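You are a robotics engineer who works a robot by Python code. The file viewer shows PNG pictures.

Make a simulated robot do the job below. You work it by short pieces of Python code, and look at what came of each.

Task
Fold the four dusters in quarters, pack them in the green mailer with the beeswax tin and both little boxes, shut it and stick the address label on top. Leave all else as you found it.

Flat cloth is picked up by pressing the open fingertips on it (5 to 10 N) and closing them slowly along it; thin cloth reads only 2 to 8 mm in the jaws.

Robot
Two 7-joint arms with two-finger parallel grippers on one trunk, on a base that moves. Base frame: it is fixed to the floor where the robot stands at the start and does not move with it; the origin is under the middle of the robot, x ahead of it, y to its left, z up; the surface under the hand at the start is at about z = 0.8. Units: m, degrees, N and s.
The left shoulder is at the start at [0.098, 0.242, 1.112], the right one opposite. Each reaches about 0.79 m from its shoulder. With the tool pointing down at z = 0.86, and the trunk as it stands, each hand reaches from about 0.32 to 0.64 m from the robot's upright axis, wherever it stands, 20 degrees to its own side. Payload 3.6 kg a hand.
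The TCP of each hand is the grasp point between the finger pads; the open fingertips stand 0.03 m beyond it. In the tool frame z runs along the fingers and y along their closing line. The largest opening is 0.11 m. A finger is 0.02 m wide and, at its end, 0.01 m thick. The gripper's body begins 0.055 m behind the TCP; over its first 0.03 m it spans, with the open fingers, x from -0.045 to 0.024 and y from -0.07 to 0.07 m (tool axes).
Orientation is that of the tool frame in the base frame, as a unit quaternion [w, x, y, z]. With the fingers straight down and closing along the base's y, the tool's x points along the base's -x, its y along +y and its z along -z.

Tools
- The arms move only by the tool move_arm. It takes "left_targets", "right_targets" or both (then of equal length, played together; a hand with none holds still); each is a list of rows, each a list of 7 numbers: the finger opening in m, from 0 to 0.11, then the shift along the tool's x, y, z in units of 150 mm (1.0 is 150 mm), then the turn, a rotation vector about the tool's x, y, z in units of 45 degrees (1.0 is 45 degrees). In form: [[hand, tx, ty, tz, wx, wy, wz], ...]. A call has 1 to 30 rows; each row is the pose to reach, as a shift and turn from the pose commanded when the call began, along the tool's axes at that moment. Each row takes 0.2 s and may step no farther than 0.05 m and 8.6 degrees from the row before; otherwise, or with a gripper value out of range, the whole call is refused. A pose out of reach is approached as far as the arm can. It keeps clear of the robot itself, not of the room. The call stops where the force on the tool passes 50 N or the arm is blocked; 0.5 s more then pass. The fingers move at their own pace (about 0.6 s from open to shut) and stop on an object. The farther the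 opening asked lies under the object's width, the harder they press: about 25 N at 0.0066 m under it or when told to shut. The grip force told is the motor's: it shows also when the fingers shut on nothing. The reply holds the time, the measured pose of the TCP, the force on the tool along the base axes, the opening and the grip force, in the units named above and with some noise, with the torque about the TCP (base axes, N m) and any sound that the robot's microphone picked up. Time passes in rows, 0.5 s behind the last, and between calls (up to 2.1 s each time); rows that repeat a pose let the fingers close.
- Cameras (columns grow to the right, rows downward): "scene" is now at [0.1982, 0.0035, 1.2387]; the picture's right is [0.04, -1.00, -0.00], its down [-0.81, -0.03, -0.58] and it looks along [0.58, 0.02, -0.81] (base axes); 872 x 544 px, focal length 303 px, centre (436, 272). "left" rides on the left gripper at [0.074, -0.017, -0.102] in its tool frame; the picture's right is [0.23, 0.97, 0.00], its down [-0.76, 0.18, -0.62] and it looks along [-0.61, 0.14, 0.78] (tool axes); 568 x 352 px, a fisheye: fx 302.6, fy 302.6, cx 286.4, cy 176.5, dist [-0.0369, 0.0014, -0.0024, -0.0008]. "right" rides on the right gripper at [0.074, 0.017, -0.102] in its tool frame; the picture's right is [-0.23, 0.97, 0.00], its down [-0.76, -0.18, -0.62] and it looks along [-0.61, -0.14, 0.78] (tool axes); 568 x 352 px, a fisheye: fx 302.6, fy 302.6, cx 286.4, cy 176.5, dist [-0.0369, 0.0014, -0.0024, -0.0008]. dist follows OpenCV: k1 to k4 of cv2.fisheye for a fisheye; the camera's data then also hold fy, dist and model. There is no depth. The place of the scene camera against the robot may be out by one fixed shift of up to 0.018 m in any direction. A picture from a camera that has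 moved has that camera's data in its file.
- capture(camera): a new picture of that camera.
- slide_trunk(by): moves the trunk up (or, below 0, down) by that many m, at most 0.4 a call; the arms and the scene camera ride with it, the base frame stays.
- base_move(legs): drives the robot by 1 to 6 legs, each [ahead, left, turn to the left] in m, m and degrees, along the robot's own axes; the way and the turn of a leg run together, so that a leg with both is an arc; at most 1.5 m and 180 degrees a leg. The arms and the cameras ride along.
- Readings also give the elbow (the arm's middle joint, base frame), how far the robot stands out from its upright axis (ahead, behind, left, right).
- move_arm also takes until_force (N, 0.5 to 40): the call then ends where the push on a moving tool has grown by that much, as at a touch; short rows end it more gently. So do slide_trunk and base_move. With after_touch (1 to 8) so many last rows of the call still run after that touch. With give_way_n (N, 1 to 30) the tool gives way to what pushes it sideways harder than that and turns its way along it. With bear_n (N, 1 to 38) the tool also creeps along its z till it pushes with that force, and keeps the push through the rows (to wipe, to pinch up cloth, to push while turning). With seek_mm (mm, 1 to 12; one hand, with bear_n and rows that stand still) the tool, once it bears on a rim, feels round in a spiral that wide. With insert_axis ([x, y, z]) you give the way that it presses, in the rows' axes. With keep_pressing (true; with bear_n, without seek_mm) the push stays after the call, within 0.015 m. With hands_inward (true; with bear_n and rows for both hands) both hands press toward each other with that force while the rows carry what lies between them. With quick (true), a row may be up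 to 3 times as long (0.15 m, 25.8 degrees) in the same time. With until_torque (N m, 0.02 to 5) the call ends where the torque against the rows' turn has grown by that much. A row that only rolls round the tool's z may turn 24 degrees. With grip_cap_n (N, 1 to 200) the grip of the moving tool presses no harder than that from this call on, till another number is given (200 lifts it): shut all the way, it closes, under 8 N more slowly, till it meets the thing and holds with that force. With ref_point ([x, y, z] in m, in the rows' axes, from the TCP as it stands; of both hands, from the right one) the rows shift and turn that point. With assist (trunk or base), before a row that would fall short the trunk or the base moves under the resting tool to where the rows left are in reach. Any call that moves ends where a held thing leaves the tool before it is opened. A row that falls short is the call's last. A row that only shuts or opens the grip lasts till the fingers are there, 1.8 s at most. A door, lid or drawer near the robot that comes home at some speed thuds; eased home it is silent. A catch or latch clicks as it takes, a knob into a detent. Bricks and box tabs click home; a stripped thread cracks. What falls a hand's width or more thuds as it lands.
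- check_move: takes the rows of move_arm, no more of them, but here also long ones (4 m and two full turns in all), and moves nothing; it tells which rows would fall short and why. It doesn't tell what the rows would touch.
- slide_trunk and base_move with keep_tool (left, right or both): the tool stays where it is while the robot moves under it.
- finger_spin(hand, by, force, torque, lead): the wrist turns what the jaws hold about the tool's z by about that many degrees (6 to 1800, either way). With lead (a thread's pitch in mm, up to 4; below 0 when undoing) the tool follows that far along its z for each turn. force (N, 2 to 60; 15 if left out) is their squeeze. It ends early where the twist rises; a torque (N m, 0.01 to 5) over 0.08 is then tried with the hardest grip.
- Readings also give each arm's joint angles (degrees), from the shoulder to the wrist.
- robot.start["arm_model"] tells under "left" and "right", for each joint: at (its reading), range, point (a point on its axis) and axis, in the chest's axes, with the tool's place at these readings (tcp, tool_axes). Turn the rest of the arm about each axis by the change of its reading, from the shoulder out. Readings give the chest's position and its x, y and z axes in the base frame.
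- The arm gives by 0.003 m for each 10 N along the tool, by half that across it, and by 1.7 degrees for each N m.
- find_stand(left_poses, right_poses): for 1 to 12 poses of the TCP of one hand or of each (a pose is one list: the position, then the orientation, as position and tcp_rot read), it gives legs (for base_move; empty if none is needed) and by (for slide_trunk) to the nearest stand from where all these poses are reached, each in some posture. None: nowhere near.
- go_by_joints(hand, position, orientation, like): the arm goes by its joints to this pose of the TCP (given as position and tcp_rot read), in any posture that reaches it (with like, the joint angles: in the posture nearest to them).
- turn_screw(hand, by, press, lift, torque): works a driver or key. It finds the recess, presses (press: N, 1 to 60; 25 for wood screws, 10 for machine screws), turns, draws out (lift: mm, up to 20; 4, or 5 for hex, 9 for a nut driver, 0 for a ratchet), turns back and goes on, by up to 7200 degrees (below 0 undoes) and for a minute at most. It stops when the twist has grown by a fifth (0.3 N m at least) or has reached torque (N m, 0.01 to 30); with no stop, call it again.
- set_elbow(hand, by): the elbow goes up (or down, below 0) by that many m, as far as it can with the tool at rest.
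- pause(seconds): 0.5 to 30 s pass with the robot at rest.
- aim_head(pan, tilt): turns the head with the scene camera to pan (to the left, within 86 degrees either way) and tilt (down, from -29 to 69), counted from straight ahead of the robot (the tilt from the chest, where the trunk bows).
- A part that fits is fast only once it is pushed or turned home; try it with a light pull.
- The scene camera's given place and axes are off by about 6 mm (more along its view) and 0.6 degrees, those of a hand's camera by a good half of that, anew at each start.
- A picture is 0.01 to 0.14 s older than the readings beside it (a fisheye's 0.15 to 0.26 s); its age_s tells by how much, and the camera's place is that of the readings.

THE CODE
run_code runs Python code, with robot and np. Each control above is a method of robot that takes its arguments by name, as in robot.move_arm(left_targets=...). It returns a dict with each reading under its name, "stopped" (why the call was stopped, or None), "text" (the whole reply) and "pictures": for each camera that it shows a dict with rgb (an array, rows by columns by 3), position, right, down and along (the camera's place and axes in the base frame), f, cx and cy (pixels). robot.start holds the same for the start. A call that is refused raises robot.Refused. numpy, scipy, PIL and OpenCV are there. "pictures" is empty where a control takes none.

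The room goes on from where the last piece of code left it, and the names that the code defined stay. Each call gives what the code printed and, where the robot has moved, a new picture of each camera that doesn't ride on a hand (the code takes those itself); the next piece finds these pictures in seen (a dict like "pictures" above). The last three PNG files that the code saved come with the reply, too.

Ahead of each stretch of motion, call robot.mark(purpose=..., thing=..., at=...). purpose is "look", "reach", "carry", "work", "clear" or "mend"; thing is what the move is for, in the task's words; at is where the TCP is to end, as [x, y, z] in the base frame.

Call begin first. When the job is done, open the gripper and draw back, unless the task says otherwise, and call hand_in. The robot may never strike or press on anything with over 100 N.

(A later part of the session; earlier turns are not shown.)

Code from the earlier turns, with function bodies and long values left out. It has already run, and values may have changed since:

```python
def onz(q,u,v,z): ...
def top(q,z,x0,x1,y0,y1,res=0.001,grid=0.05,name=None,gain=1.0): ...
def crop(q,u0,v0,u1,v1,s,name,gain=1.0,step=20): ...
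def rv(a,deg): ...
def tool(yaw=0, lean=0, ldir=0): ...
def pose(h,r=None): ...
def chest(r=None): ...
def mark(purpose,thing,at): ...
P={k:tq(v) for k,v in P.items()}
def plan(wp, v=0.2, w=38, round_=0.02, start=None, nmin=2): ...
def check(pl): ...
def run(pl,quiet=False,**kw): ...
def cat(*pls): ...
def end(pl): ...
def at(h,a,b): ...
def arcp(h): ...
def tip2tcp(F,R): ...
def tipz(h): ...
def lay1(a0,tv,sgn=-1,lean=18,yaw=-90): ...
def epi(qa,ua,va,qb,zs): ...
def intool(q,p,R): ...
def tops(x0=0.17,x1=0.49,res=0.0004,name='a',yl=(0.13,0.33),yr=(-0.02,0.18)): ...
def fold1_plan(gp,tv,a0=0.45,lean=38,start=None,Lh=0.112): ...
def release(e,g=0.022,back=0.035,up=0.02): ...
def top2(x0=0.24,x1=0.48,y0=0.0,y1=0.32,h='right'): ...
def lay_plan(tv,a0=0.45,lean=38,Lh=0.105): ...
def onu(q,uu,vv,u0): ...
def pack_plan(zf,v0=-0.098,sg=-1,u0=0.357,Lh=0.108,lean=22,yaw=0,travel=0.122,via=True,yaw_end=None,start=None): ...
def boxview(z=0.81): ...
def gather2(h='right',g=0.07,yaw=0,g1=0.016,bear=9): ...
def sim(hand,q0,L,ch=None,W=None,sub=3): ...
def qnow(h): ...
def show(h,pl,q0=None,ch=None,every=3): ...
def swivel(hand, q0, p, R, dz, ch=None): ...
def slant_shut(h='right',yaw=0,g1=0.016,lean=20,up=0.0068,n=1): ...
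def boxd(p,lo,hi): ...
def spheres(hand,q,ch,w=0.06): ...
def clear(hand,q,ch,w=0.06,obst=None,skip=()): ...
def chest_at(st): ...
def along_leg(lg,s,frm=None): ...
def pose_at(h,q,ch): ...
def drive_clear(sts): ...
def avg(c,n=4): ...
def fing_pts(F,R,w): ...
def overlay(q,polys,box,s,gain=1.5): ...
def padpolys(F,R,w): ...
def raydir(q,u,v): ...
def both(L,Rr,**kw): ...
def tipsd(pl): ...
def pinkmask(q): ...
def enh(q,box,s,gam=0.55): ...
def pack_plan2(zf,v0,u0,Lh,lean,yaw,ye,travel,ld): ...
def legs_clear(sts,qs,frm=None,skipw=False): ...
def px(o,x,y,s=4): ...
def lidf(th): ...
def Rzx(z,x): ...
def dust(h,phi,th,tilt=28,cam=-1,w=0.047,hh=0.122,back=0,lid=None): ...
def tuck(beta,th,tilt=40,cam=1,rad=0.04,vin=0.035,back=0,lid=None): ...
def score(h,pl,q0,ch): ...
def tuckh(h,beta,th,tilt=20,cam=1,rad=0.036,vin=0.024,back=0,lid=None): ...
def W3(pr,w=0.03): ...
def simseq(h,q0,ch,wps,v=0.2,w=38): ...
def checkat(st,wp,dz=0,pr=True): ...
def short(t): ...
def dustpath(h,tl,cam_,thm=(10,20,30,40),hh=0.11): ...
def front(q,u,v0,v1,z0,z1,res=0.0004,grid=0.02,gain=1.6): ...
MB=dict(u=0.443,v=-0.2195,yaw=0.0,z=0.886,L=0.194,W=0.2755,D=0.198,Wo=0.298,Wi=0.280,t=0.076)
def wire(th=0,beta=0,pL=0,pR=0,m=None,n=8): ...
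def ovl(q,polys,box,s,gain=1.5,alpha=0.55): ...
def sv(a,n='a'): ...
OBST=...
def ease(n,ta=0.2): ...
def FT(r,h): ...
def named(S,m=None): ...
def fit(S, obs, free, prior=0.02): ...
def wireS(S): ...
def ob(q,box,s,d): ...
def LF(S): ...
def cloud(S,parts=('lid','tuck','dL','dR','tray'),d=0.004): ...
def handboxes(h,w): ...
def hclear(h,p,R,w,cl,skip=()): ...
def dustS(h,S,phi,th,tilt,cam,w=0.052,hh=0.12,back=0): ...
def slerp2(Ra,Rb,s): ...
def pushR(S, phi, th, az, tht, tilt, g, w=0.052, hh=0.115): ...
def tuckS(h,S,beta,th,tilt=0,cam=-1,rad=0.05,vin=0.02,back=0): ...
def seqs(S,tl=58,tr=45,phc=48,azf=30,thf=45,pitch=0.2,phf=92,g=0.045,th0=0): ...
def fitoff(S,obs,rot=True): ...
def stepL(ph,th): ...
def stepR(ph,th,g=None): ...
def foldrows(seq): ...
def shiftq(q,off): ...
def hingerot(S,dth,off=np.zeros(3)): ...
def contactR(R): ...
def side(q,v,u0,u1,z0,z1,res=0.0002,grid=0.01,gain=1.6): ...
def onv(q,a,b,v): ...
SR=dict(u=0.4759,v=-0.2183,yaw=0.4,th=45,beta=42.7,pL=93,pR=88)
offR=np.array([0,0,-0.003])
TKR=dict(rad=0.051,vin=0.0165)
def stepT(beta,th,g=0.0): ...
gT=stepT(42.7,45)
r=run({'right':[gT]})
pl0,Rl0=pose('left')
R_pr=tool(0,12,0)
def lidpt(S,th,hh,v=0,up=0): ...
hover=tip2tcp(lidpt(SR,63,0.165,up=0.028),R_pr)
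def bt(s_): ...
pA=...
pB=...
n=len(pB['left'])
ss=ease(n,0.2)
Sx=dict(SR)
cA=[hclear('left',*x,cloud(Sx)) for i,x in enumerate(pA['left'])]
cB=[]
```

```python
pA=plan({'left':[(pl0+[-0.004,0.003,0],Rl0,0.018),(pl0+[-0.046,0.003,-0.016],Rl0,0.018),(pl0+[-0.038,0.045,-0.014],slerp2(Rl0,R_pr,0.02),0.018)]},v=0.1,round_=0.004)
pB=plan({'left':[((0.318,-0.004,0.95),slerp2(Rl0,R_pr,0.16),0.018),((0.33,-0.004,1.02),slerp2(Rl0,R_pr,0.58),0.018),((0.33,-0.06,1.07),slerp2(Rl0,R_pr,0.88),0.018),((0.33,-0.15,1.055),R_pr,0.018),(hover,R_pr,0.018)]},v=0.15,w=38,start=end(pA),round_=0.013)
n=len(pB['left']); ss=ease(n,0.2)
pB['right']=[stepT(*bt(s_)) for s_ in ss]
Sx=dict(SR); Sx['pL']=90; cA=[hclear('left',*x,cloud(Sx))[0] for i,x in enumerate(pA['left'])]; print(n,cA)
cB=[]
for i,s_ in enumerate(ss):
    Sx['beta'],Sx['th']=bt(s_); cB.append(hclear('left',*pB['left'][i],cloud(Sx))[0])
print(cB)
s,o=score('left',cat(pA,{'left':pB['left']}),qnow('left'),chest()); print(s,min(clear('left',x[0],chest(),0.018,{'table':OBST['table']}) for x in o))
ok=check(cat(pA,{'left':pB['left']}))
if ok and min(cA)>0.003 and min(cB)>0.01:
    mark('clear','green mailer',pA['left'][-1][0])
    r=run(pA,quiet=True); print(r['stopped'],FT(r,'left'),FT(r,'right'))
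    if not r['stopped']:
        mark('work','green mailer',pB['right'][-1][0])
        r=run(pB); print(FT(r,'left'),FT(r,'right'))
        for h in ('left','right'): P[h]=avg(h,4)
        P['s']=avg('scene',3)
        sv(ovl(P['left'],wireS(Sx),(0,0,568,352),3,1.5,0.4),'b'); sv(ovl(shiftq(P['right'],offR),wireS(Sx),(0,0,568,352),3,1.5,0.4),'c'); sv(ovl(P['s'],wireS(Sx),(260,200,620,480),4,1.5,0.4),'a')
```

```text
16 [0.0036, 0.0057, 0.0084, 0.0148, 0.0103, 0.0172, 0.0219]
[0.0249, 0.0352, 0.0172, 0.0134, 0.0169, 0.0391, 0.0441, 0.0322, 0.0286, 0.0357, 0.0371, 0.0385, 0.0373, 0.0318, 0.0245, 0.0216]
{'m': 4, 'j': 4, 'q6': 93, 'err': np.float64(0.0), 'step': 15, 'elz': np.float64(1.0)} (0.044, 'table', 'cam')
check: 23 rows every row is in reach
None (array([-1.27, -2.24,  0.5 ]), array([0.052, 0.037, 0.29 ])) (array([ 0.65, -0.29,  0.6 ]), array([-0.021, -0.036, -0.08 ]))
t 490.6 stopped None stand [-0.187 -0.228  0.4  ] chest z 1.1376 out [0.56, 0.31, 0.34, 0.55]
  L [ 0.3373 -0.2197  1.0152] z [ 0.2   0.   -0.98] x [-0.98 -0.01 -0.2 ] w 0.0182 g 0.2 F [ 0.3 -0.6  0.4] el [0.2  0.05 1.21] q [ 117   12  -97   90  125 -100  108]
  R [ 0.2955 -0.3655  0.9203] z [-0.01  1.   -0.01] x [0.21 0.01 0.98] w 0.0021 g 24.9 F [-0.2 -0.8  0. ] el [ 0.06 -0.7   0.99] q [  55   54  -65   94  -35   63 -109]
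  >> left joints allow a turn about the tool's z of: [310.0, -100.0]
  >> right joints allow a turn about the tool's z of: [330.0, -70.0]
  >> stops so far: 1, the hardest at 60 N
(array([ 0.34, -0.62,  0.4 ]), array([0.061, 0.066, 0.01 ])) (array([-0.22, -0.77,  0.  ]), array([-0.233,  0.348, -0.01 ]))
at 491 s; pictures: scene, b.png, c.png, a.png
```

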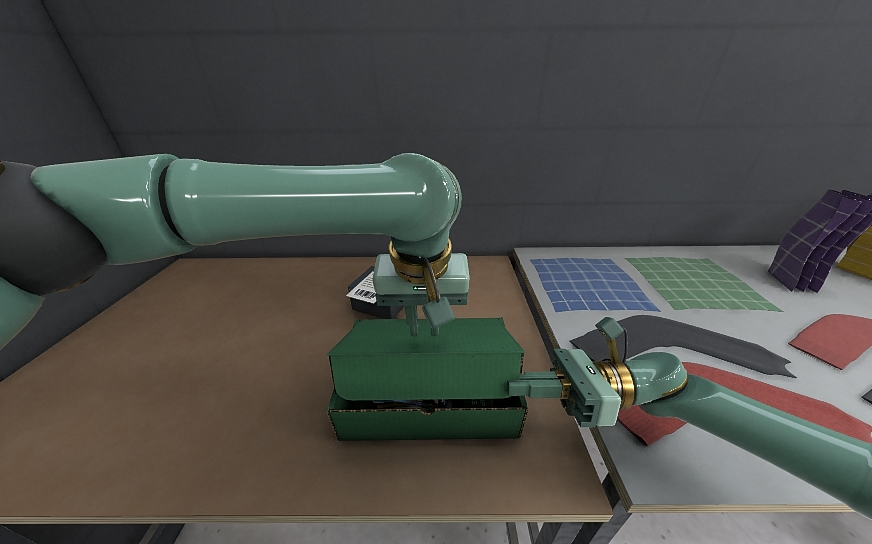

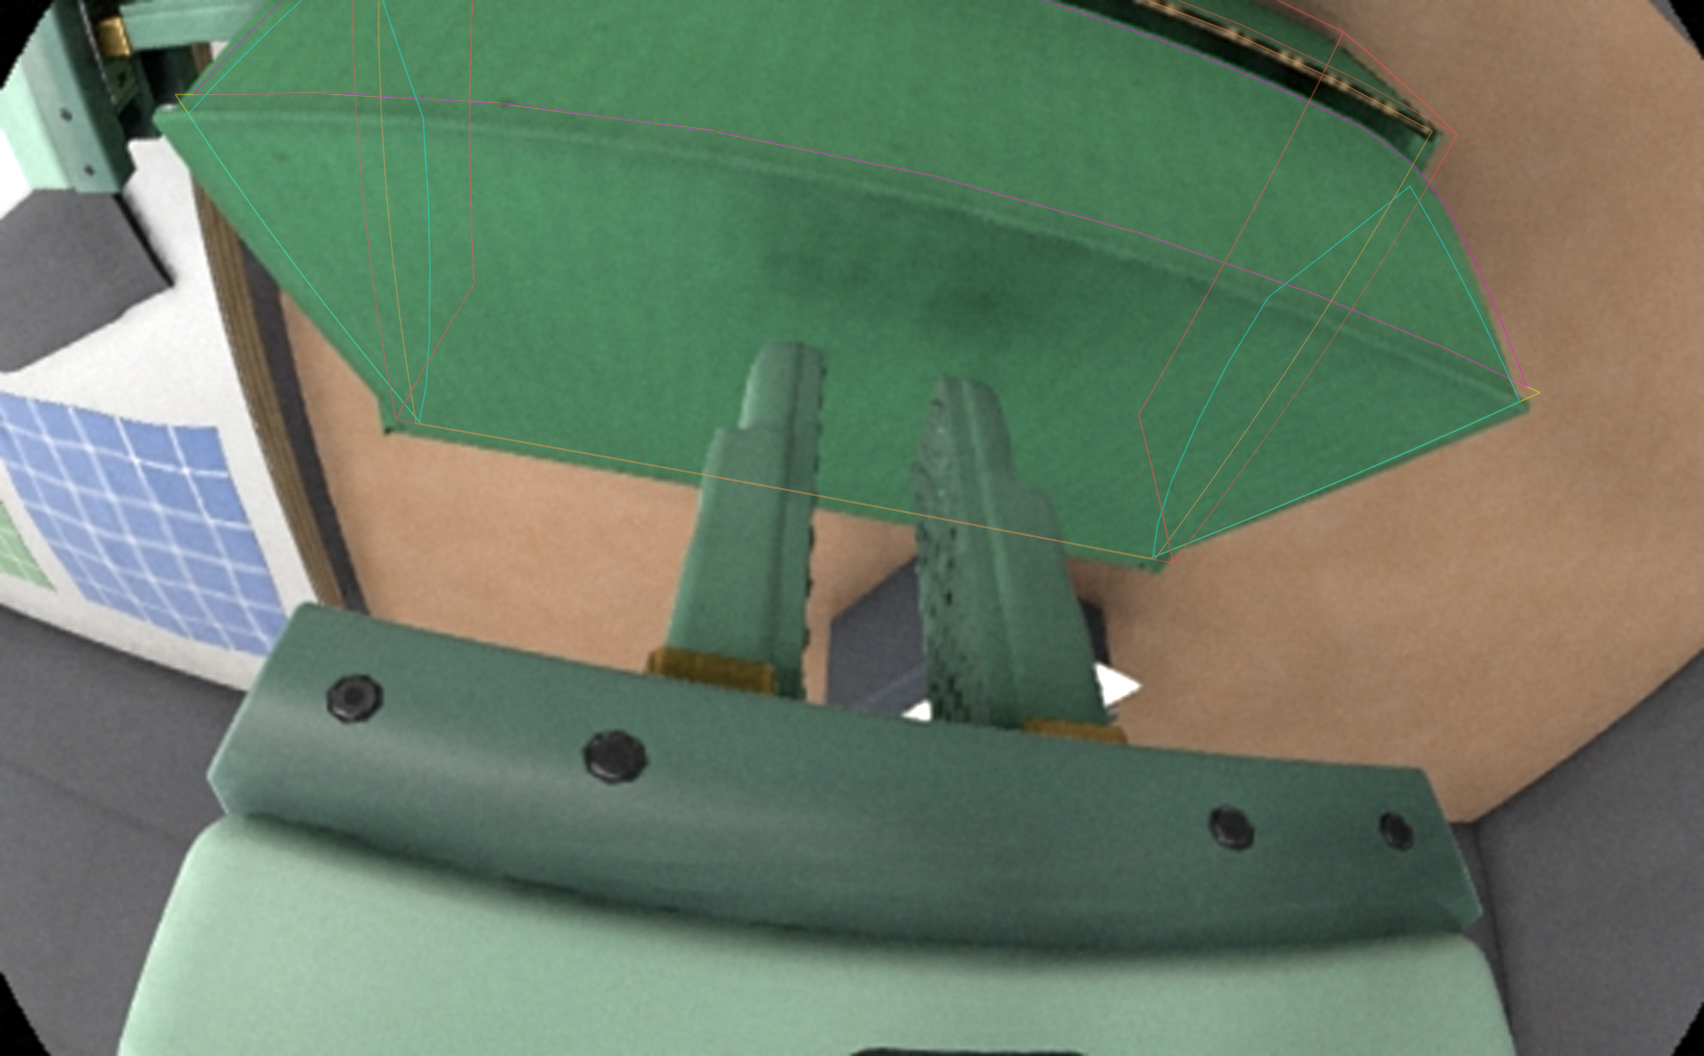

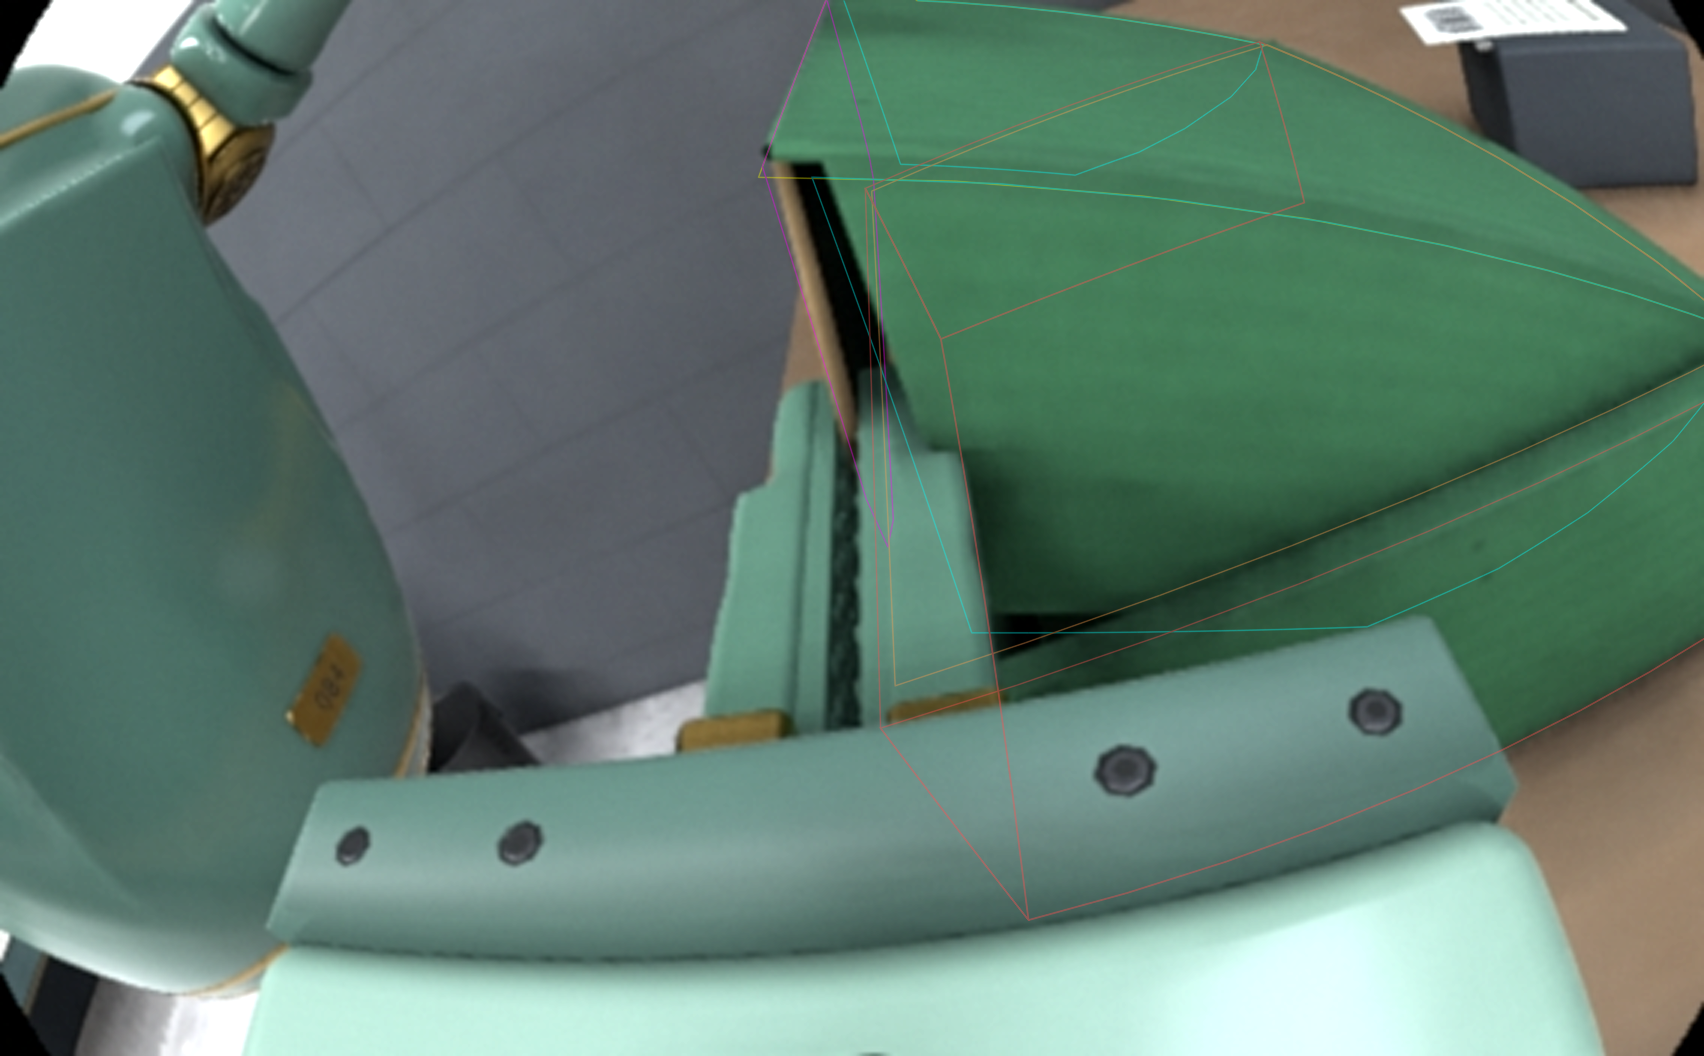

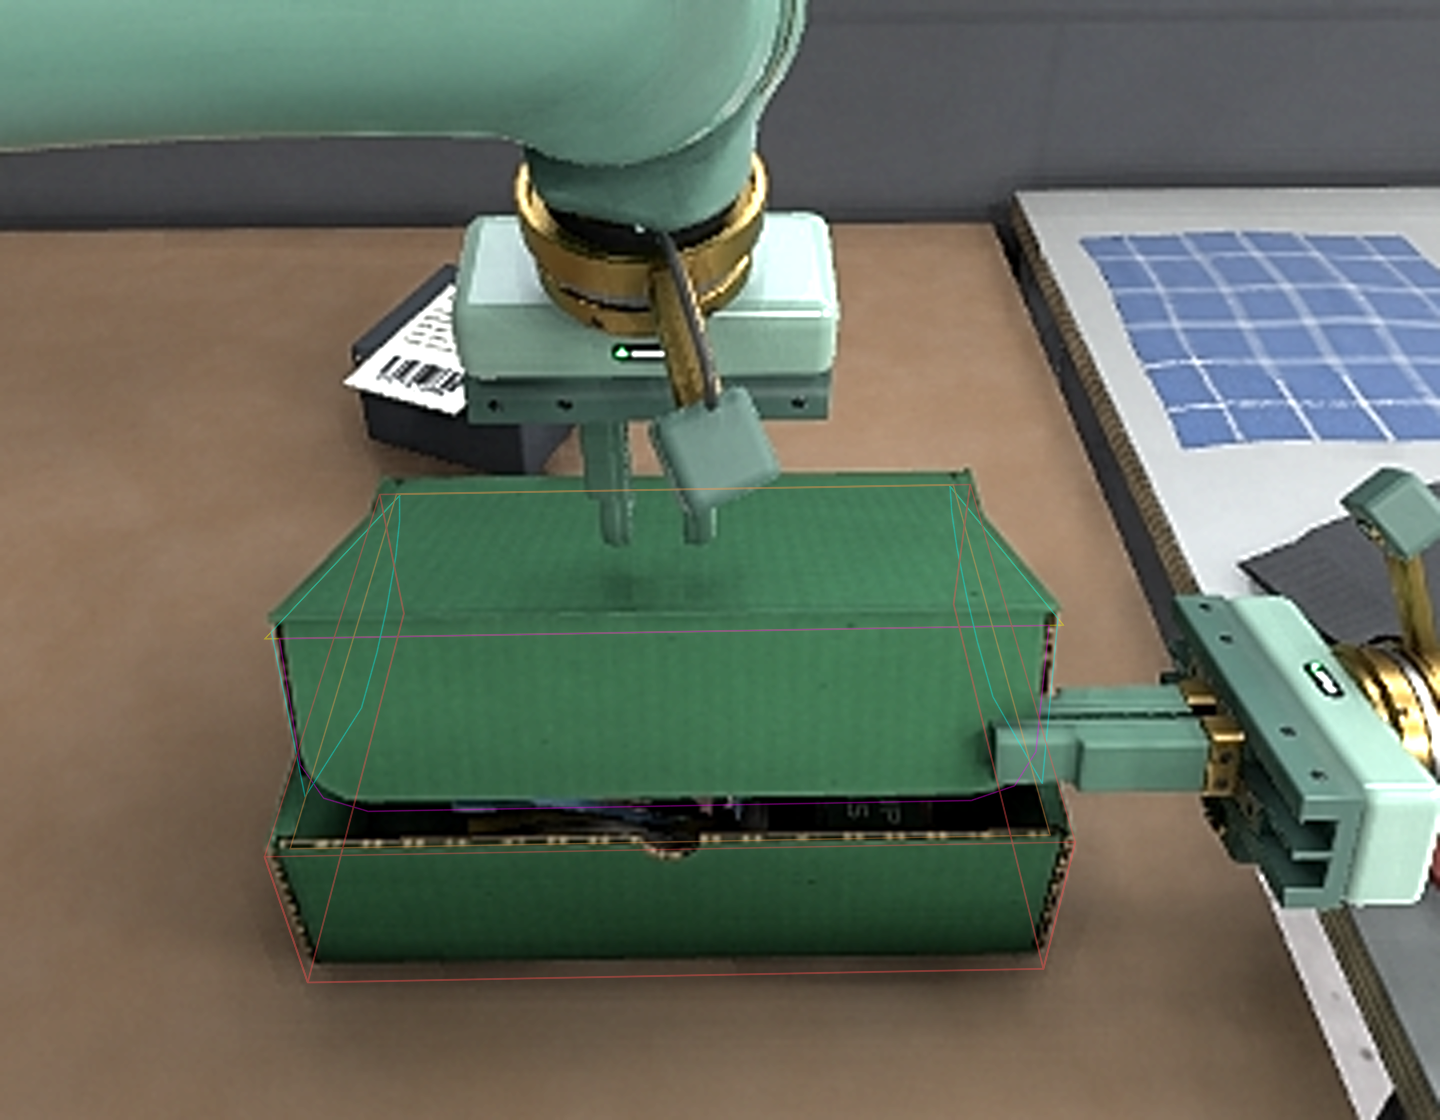

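```python
q=P['right']
sv(side(q,-0.3535,0.27,0.49,0.86,0.99,res=0.00014,gain=1.8))
px=lambda a,b:((a+0.5)/3-0.5,(b+0.5)/3-0.5)
t0=onv(q,*px(783,168),-0.35); t1=onv(q,*px(848,425),-0.35); ab=np.degrees(np.arctan2(t0[0]-t1[0],t1[2]-t0[2])); print('tuck',t0.round(4),t1.round(4),ab)
l0=onv(q,*px(800,160),-0.354); l1=onv(q,*px(1704,312),-0.354); th_=np.degrees(np.arctan2(l1[0]-l0[0],l0[2]-l1[2])); print('lid',l0.round(4),l1.round(4),th_,'beta',ab-th_)
w0=onv(q,*px(1005,655),-0.358); w1=onv(q,*px(1704,360),-0.358); print('wall',w0.round(4),w1.round(4))
obs=ob(P['s'],(260,200),4,dict(ftR=(1072,832),ftL=(272,841),fbR=(1036,949),fbL=(316,964),lL=(270,620),lR=(1060,612),btL=(383,480),btR=(970,470)))
obs+=ob(P['left'],(0,0),3,dict(lR=(158,113),lL=(1528,400),btR=(387,433),btL=(1160,573),ftL=(1445,130)))
S3_=fit(Sx,obs,['u','v','yaw','th'])
crop(P['left'],340,0,520,80,9,'b',1.8)
```

```text
tuck [ 0.3071 -0.35    0.9684] [ 0.2972 -0.35    0.929 ] 165.90785199791864
lid [ 0.3103 -0.354   0.9693] [ 0.4614 -0.354   0.8916] 62.77713660041809 beta 103.13071539750055
wall [ 0.3035 -0.358   0.88  ] [ 0.4582 -0.358   0.8837]
{'u': 0.481, 'v': -0.22, 'yaw': 0.3803, 'th': 63.1739, 'beta': 105.5, 'pL': 90, 'pR': 88} res [ 0.9 -0.8  0.2  0.5  1.9  1.7 -0.3  1.3  0.9  2.1  1.   0.8  0.4  1.7  0.3  1.8  5.3  0.7 -2.1  1.4  2.1 -1.5  1.  -1.1 -0.   5.4]
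at 491 s; pictures: a.png, b.png
```

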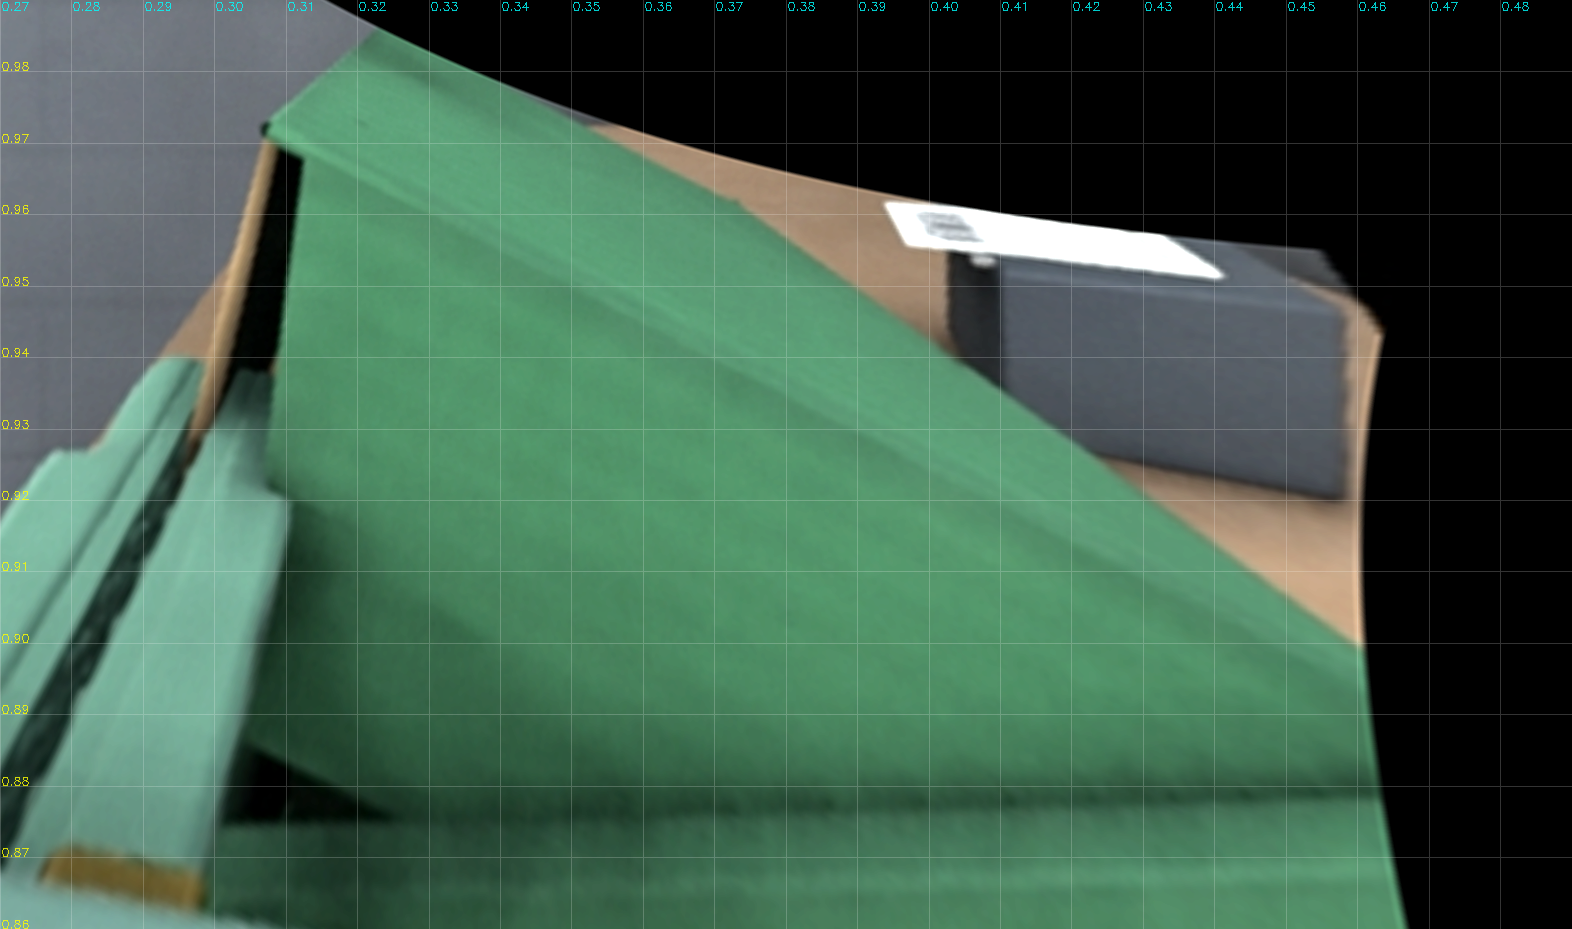

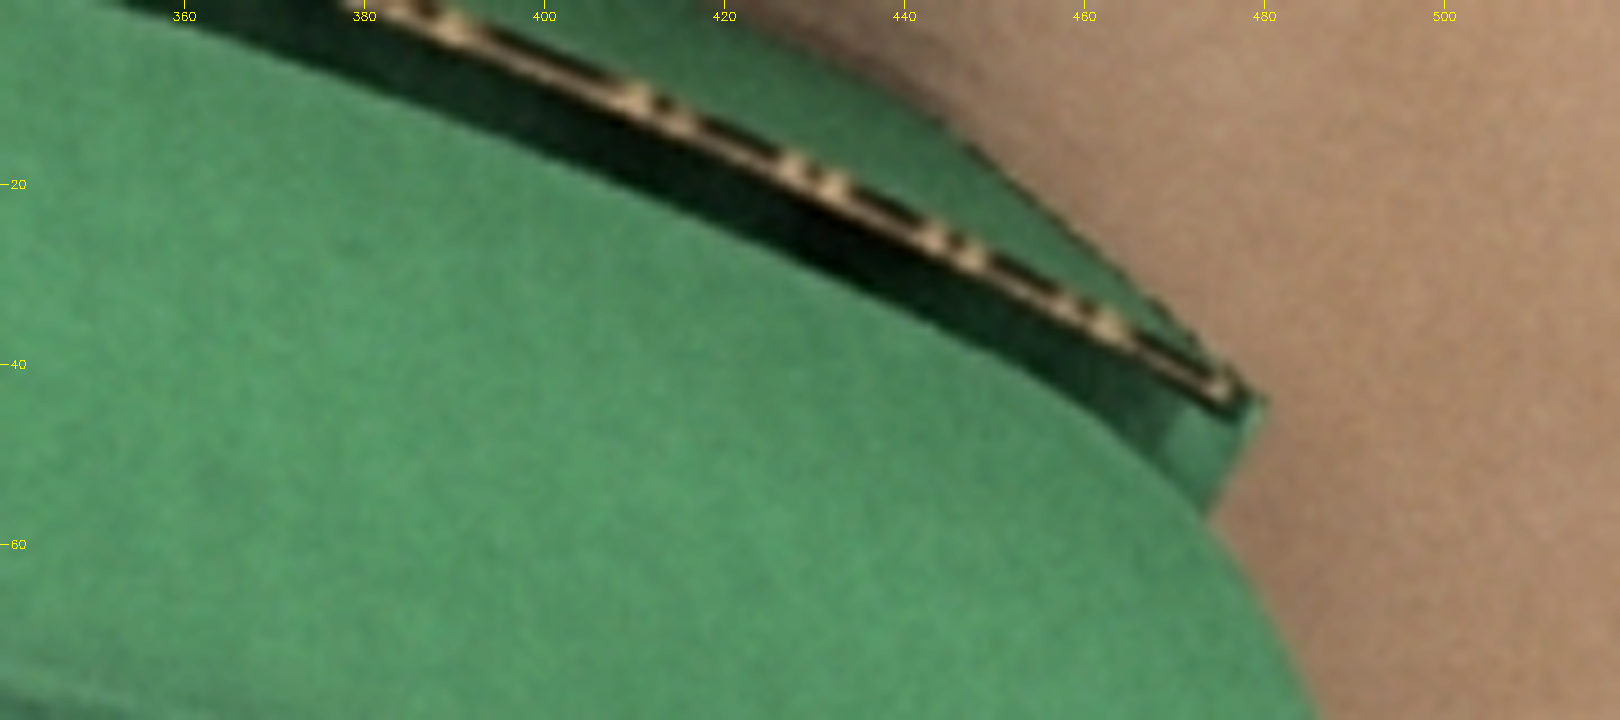

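```python
q=P['left']; print(np.round(q['position'],3))
pc=lambda a,b:(340+(a+0.5)/9-0.5,(b+0.5)/9-0.5)
for a,b in ((200,32),(545,157),(900,310)): print('tip',onz(q,*pc(a,b),0.8985).round(4))
for a,b in ((400,30),(600,108),(900,240),(1150,368)): print('wall inner',onz(q,*pc(a,b),0.886).round(4))
for a,b in ((470,0),(600,62),(900,200),(1150,325)): print('wall outer',onz(q,*pc(a,b),0.886).round(4))
sv(np.concatenate([top(q,0.886,0.27,0.32,-0.22,-0.06,res=0.00015,grid=0.005,gain=1.6),top(q,0.8985,0.27,0.32,-0.22,-0.06,res=0.00015,grid=0.005,gain=1.6)],0))
```

```text
[ 0.243 -0.24   1.099]
tip [ 0.2882 -0.1865  0.8985]
tip [ 0.2879 -0.1574  0.8985]
tip [ 0.2876 -0.1232  0.8985]
wall inner [ 0.2848 -0.168   0.886 ]
wall inner [ 0.2846 -0.1496  0.886 ]
wall inner [ 0.2843 -0.1191  0.886 ]
wall inner [ 0.2841 -0.0896  0.886 ]
wall outer [ 0.28   -0.1636  0.886 ]
wall outer [ 0.2807 -0.1513  0.886 ]
wall outer [ 0.2808 -0.1208  0.886 ]
wall outer [ 0.2802 -0.0919  0.886 ]
at 491 s; pictures: a.png
```

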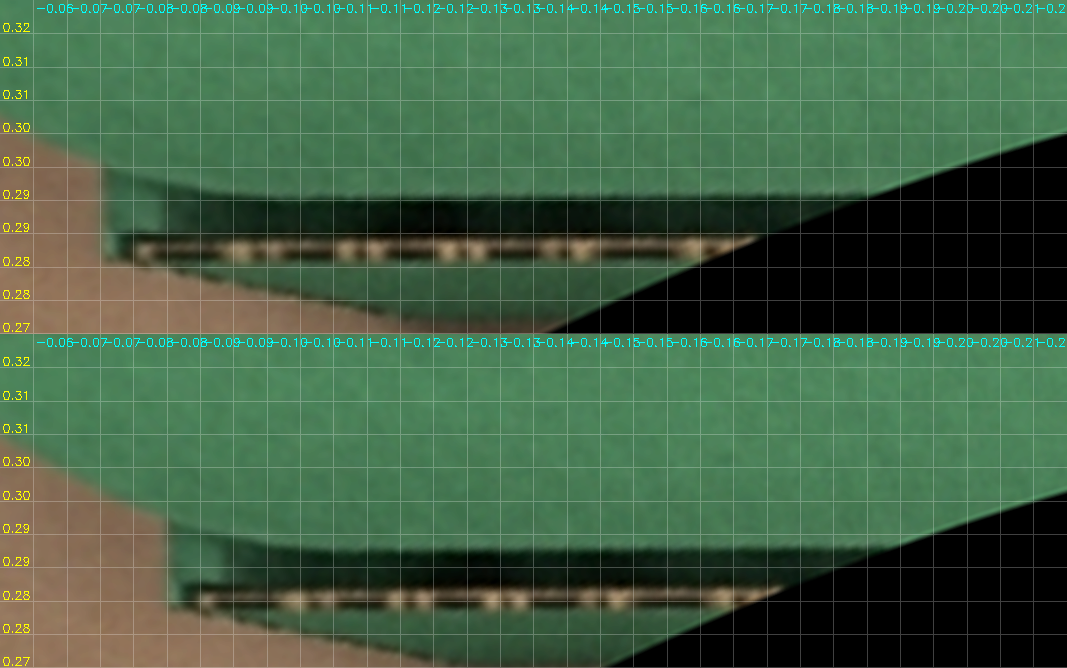

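```python
ins={'right':[stepT(105.5-1.5*max(0,(s_-0.6)/0.4),63+7.5*s_) for s_ in ease(6,0.2)]}
mark('work','green mailer',ins['right'][-1][0])
r=run(ins,until_force=5); print(FT(r,'right'))
for h in ('left','right'): P[h]=avg(h,4)
P['s']=avg('scene',3)
crop(P['left'],300,0,560,130,6,'b',1.8); sv(side(P['right'],-0.3535,0.27,0.49,0.85,0.98,res=0.00014,gain=1.8),'c'); crop(P['s'],310,290,580,460,6,'a',1.6)
```

```text
t 492.7 stopped None stand [-0.187 -0.228  0.4  ] chest z 1.138 out [0.56, 0.31, 0.34, 0.55]
  L [ 0.3374 -0.2195  1.0153] z [ 0.2   0.   -0.98] x [-0.98 -0.01 -0.2 ] w 0.0182 g 0.0 F [ 0.2 -0.6  0.3] el [0.2  0.05 1.21] q [ 117   12  -97   90  125 -100  108]
  R [ 0.291  -0.3655  0.8966] z [-0.01  1.   -0.  ] x [0.09 0.   1.  ] w 0.0021 g 24.8 F [1.1 0.5 0.2] el [ 0.06 -0.7   0.98] q [  53   52  -65   91  -36   65 -120]
  >> right joints allow a turn about the tool's z of: [340.0, -60.0]
  >> stops so far: 1, the hardest at 60 N
(array([1.09, 0.52, 0.2 ]), array([-0.235,  0.307, -0.01 ]))
at 493 s; pictures: scene, b.png, c.png, a.png
```

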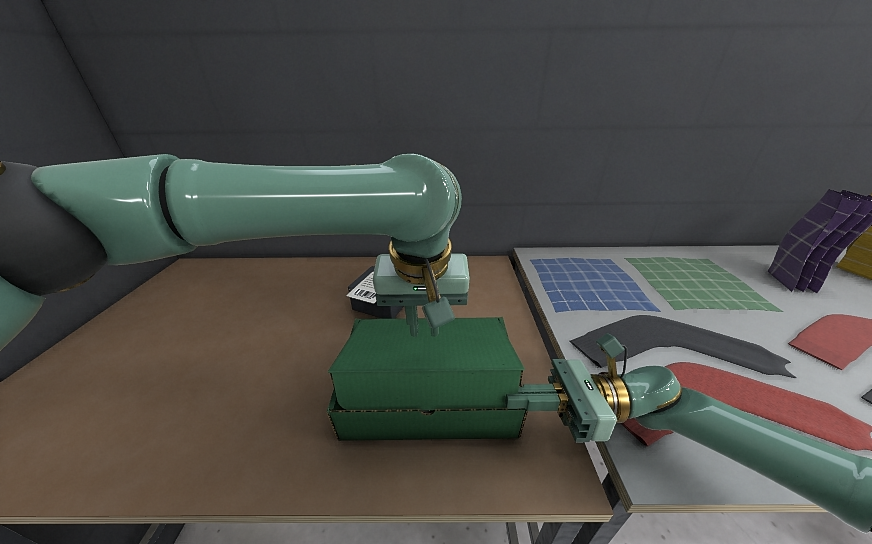

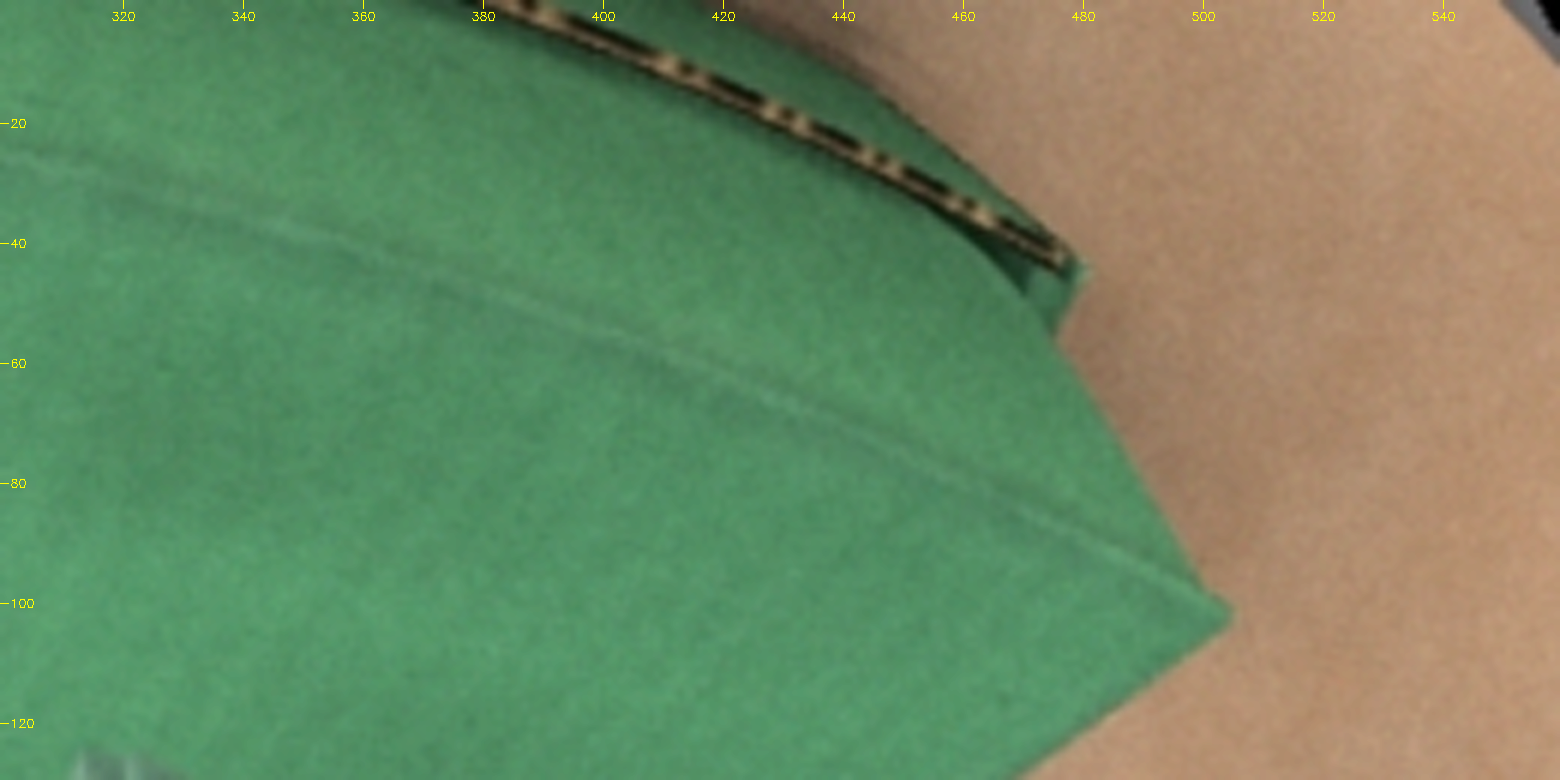

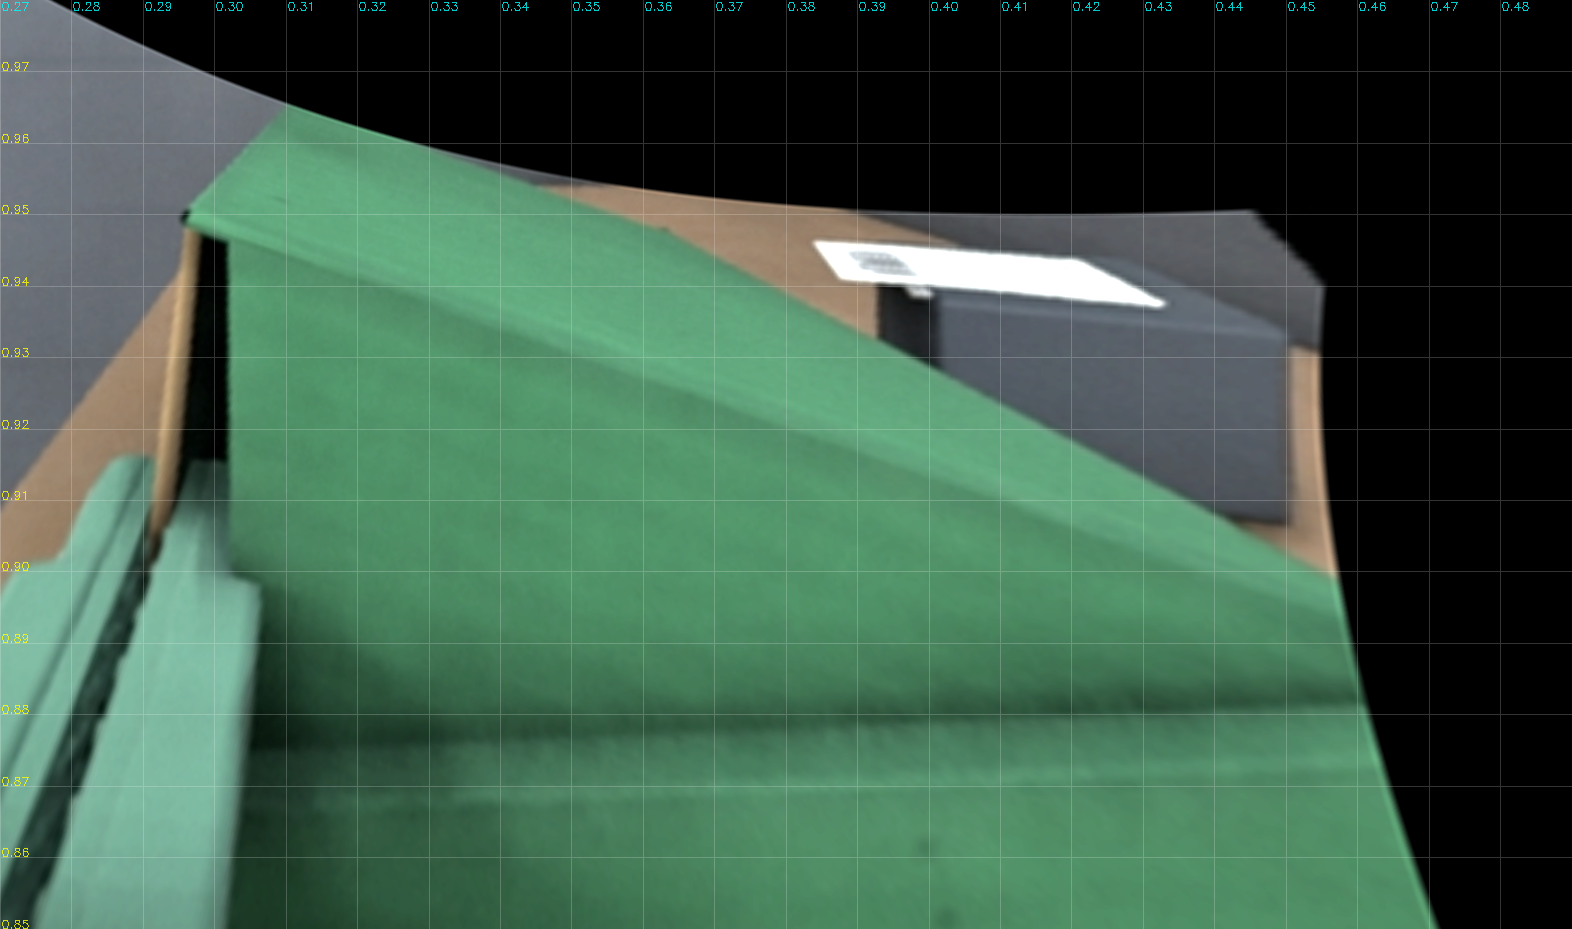

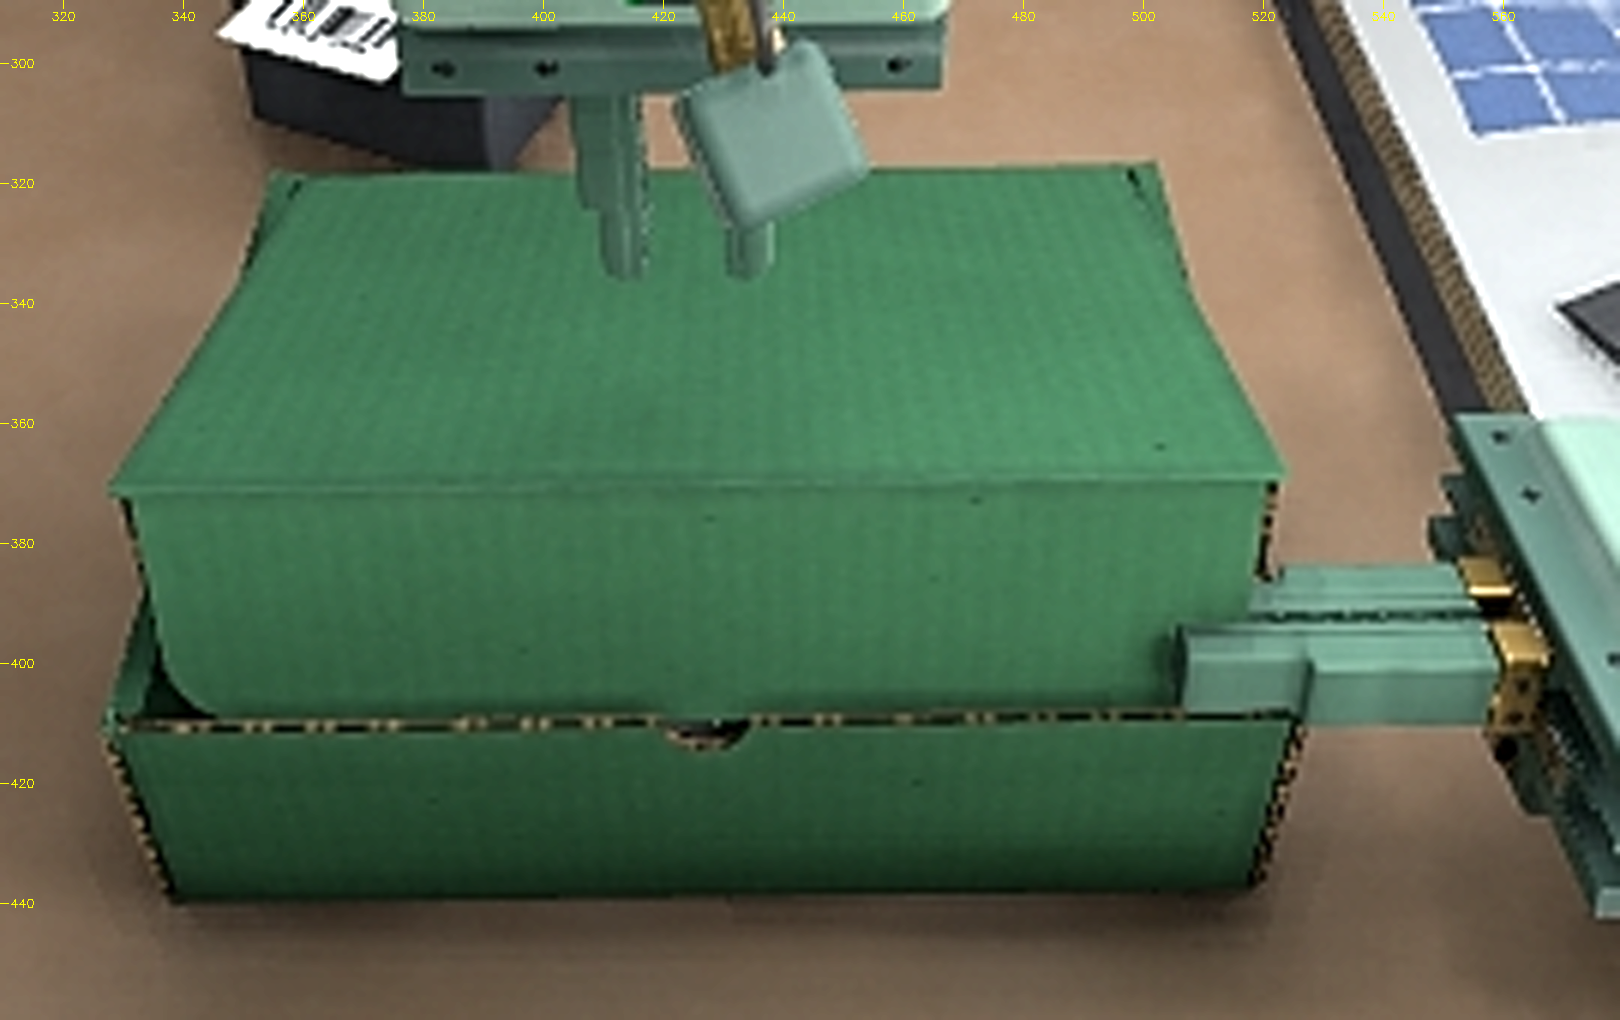

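```python
pr0,Rr0,_=ins['right'][-1]; Q=rv([0,1,0],2.5); c=np.array([0.279,0,0.797]); pr1=c+Q@(pr0-c); Rr1=Q@Rr0; print(pr1)
R_v=tool(0.4)
tipL=np.array([0.3335,-0.22,0.946])
pl=plan({'left':[(tip2tcp(tipL+[0,0,0.008],R_v),R_v,0.018)],'right':[(pr1,Rr1,0.0)]},v=0.06,w=20)
mark('work','green mailer',tip2tcp(tipL,R_v))
r=run(pl,quiet=True); print(r['stopped'],FT(r,'left'),FT(r,'right'))
r=run(plan({'left':[(tip2tcp(tipL+[0,0,-0.006],R_v),R_v,0.018)]},v=0.02),until_force=2.5); print(FT(r,'left'),FT(r,'right'))
for h in ('left','right'): P[h]=avg(h,4)
P['s']=avg('scene',3)
sv(side(P['right'],-0.3535,0.27,0.49,0.85,0.98,res=0.00014,gain=1.8),'c'); crop(P['s'],310,290,580,460,6,'a',1.6)
```

```text
[ 0.2949 -0.3658  0.8959]
None (array([ 0.51, -0.04,  0.4 ]), array([-0.01 ,  0.076,  0.   ])) (array([ 0.07,  0.6 , -0.2 ]), array([-0.252,  0.28 , -0.04 ]))
t 495.4 stopped stopped in row 4 (left hand): the force on the tool changed by as much as was asked; the commanded pose now lies on the row's line, as far along as the tool got stand [-0.187 -0.228  0.4  ] chest z 1.138 out [0.58, 0.31, 0.33, 0.55]
  L [ 0.3339 -0.2196  0.9785] z [ 0.01 -0.   -1.  ] x [-1.   -0.01 -0.01] w 0.0182 g 0.1 F [ 0.6 -0.1  0.4] el [0.21 0.04 1.19] q [ 112   10  -98   82  133 -103  103]
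  R [ 0.294  -0.366   0.8962] z [-0.01  1.   -0.  ] x [0.14 0.   0.99] w 0.0021 g 25.0 F [ 0.6  0.6 -0.1] el [ 0.06 -0.7   0.98] q [  53   52  -66   90  -35   65 -118]
  >> left joints allow a turn about the tool's z of: [310.0, -100.0]
  >> stops so far: 1, the hardest at 60 N
  >> stopped in row 4 (left hand): the force on the tool changed by as much as was asked; the commanded pose now lies on the row's line, as far along as the tool got
(array([ 0.6 , -0.07,  0.4 ]), array([ 0.022,  0.004, -0.01 ])) (array([ 0.58,  0.56, -0.1 ]), array([0.025, 0.232, 0.01 ]))
at 495 s; pictures: scene, c.png, a.png
```

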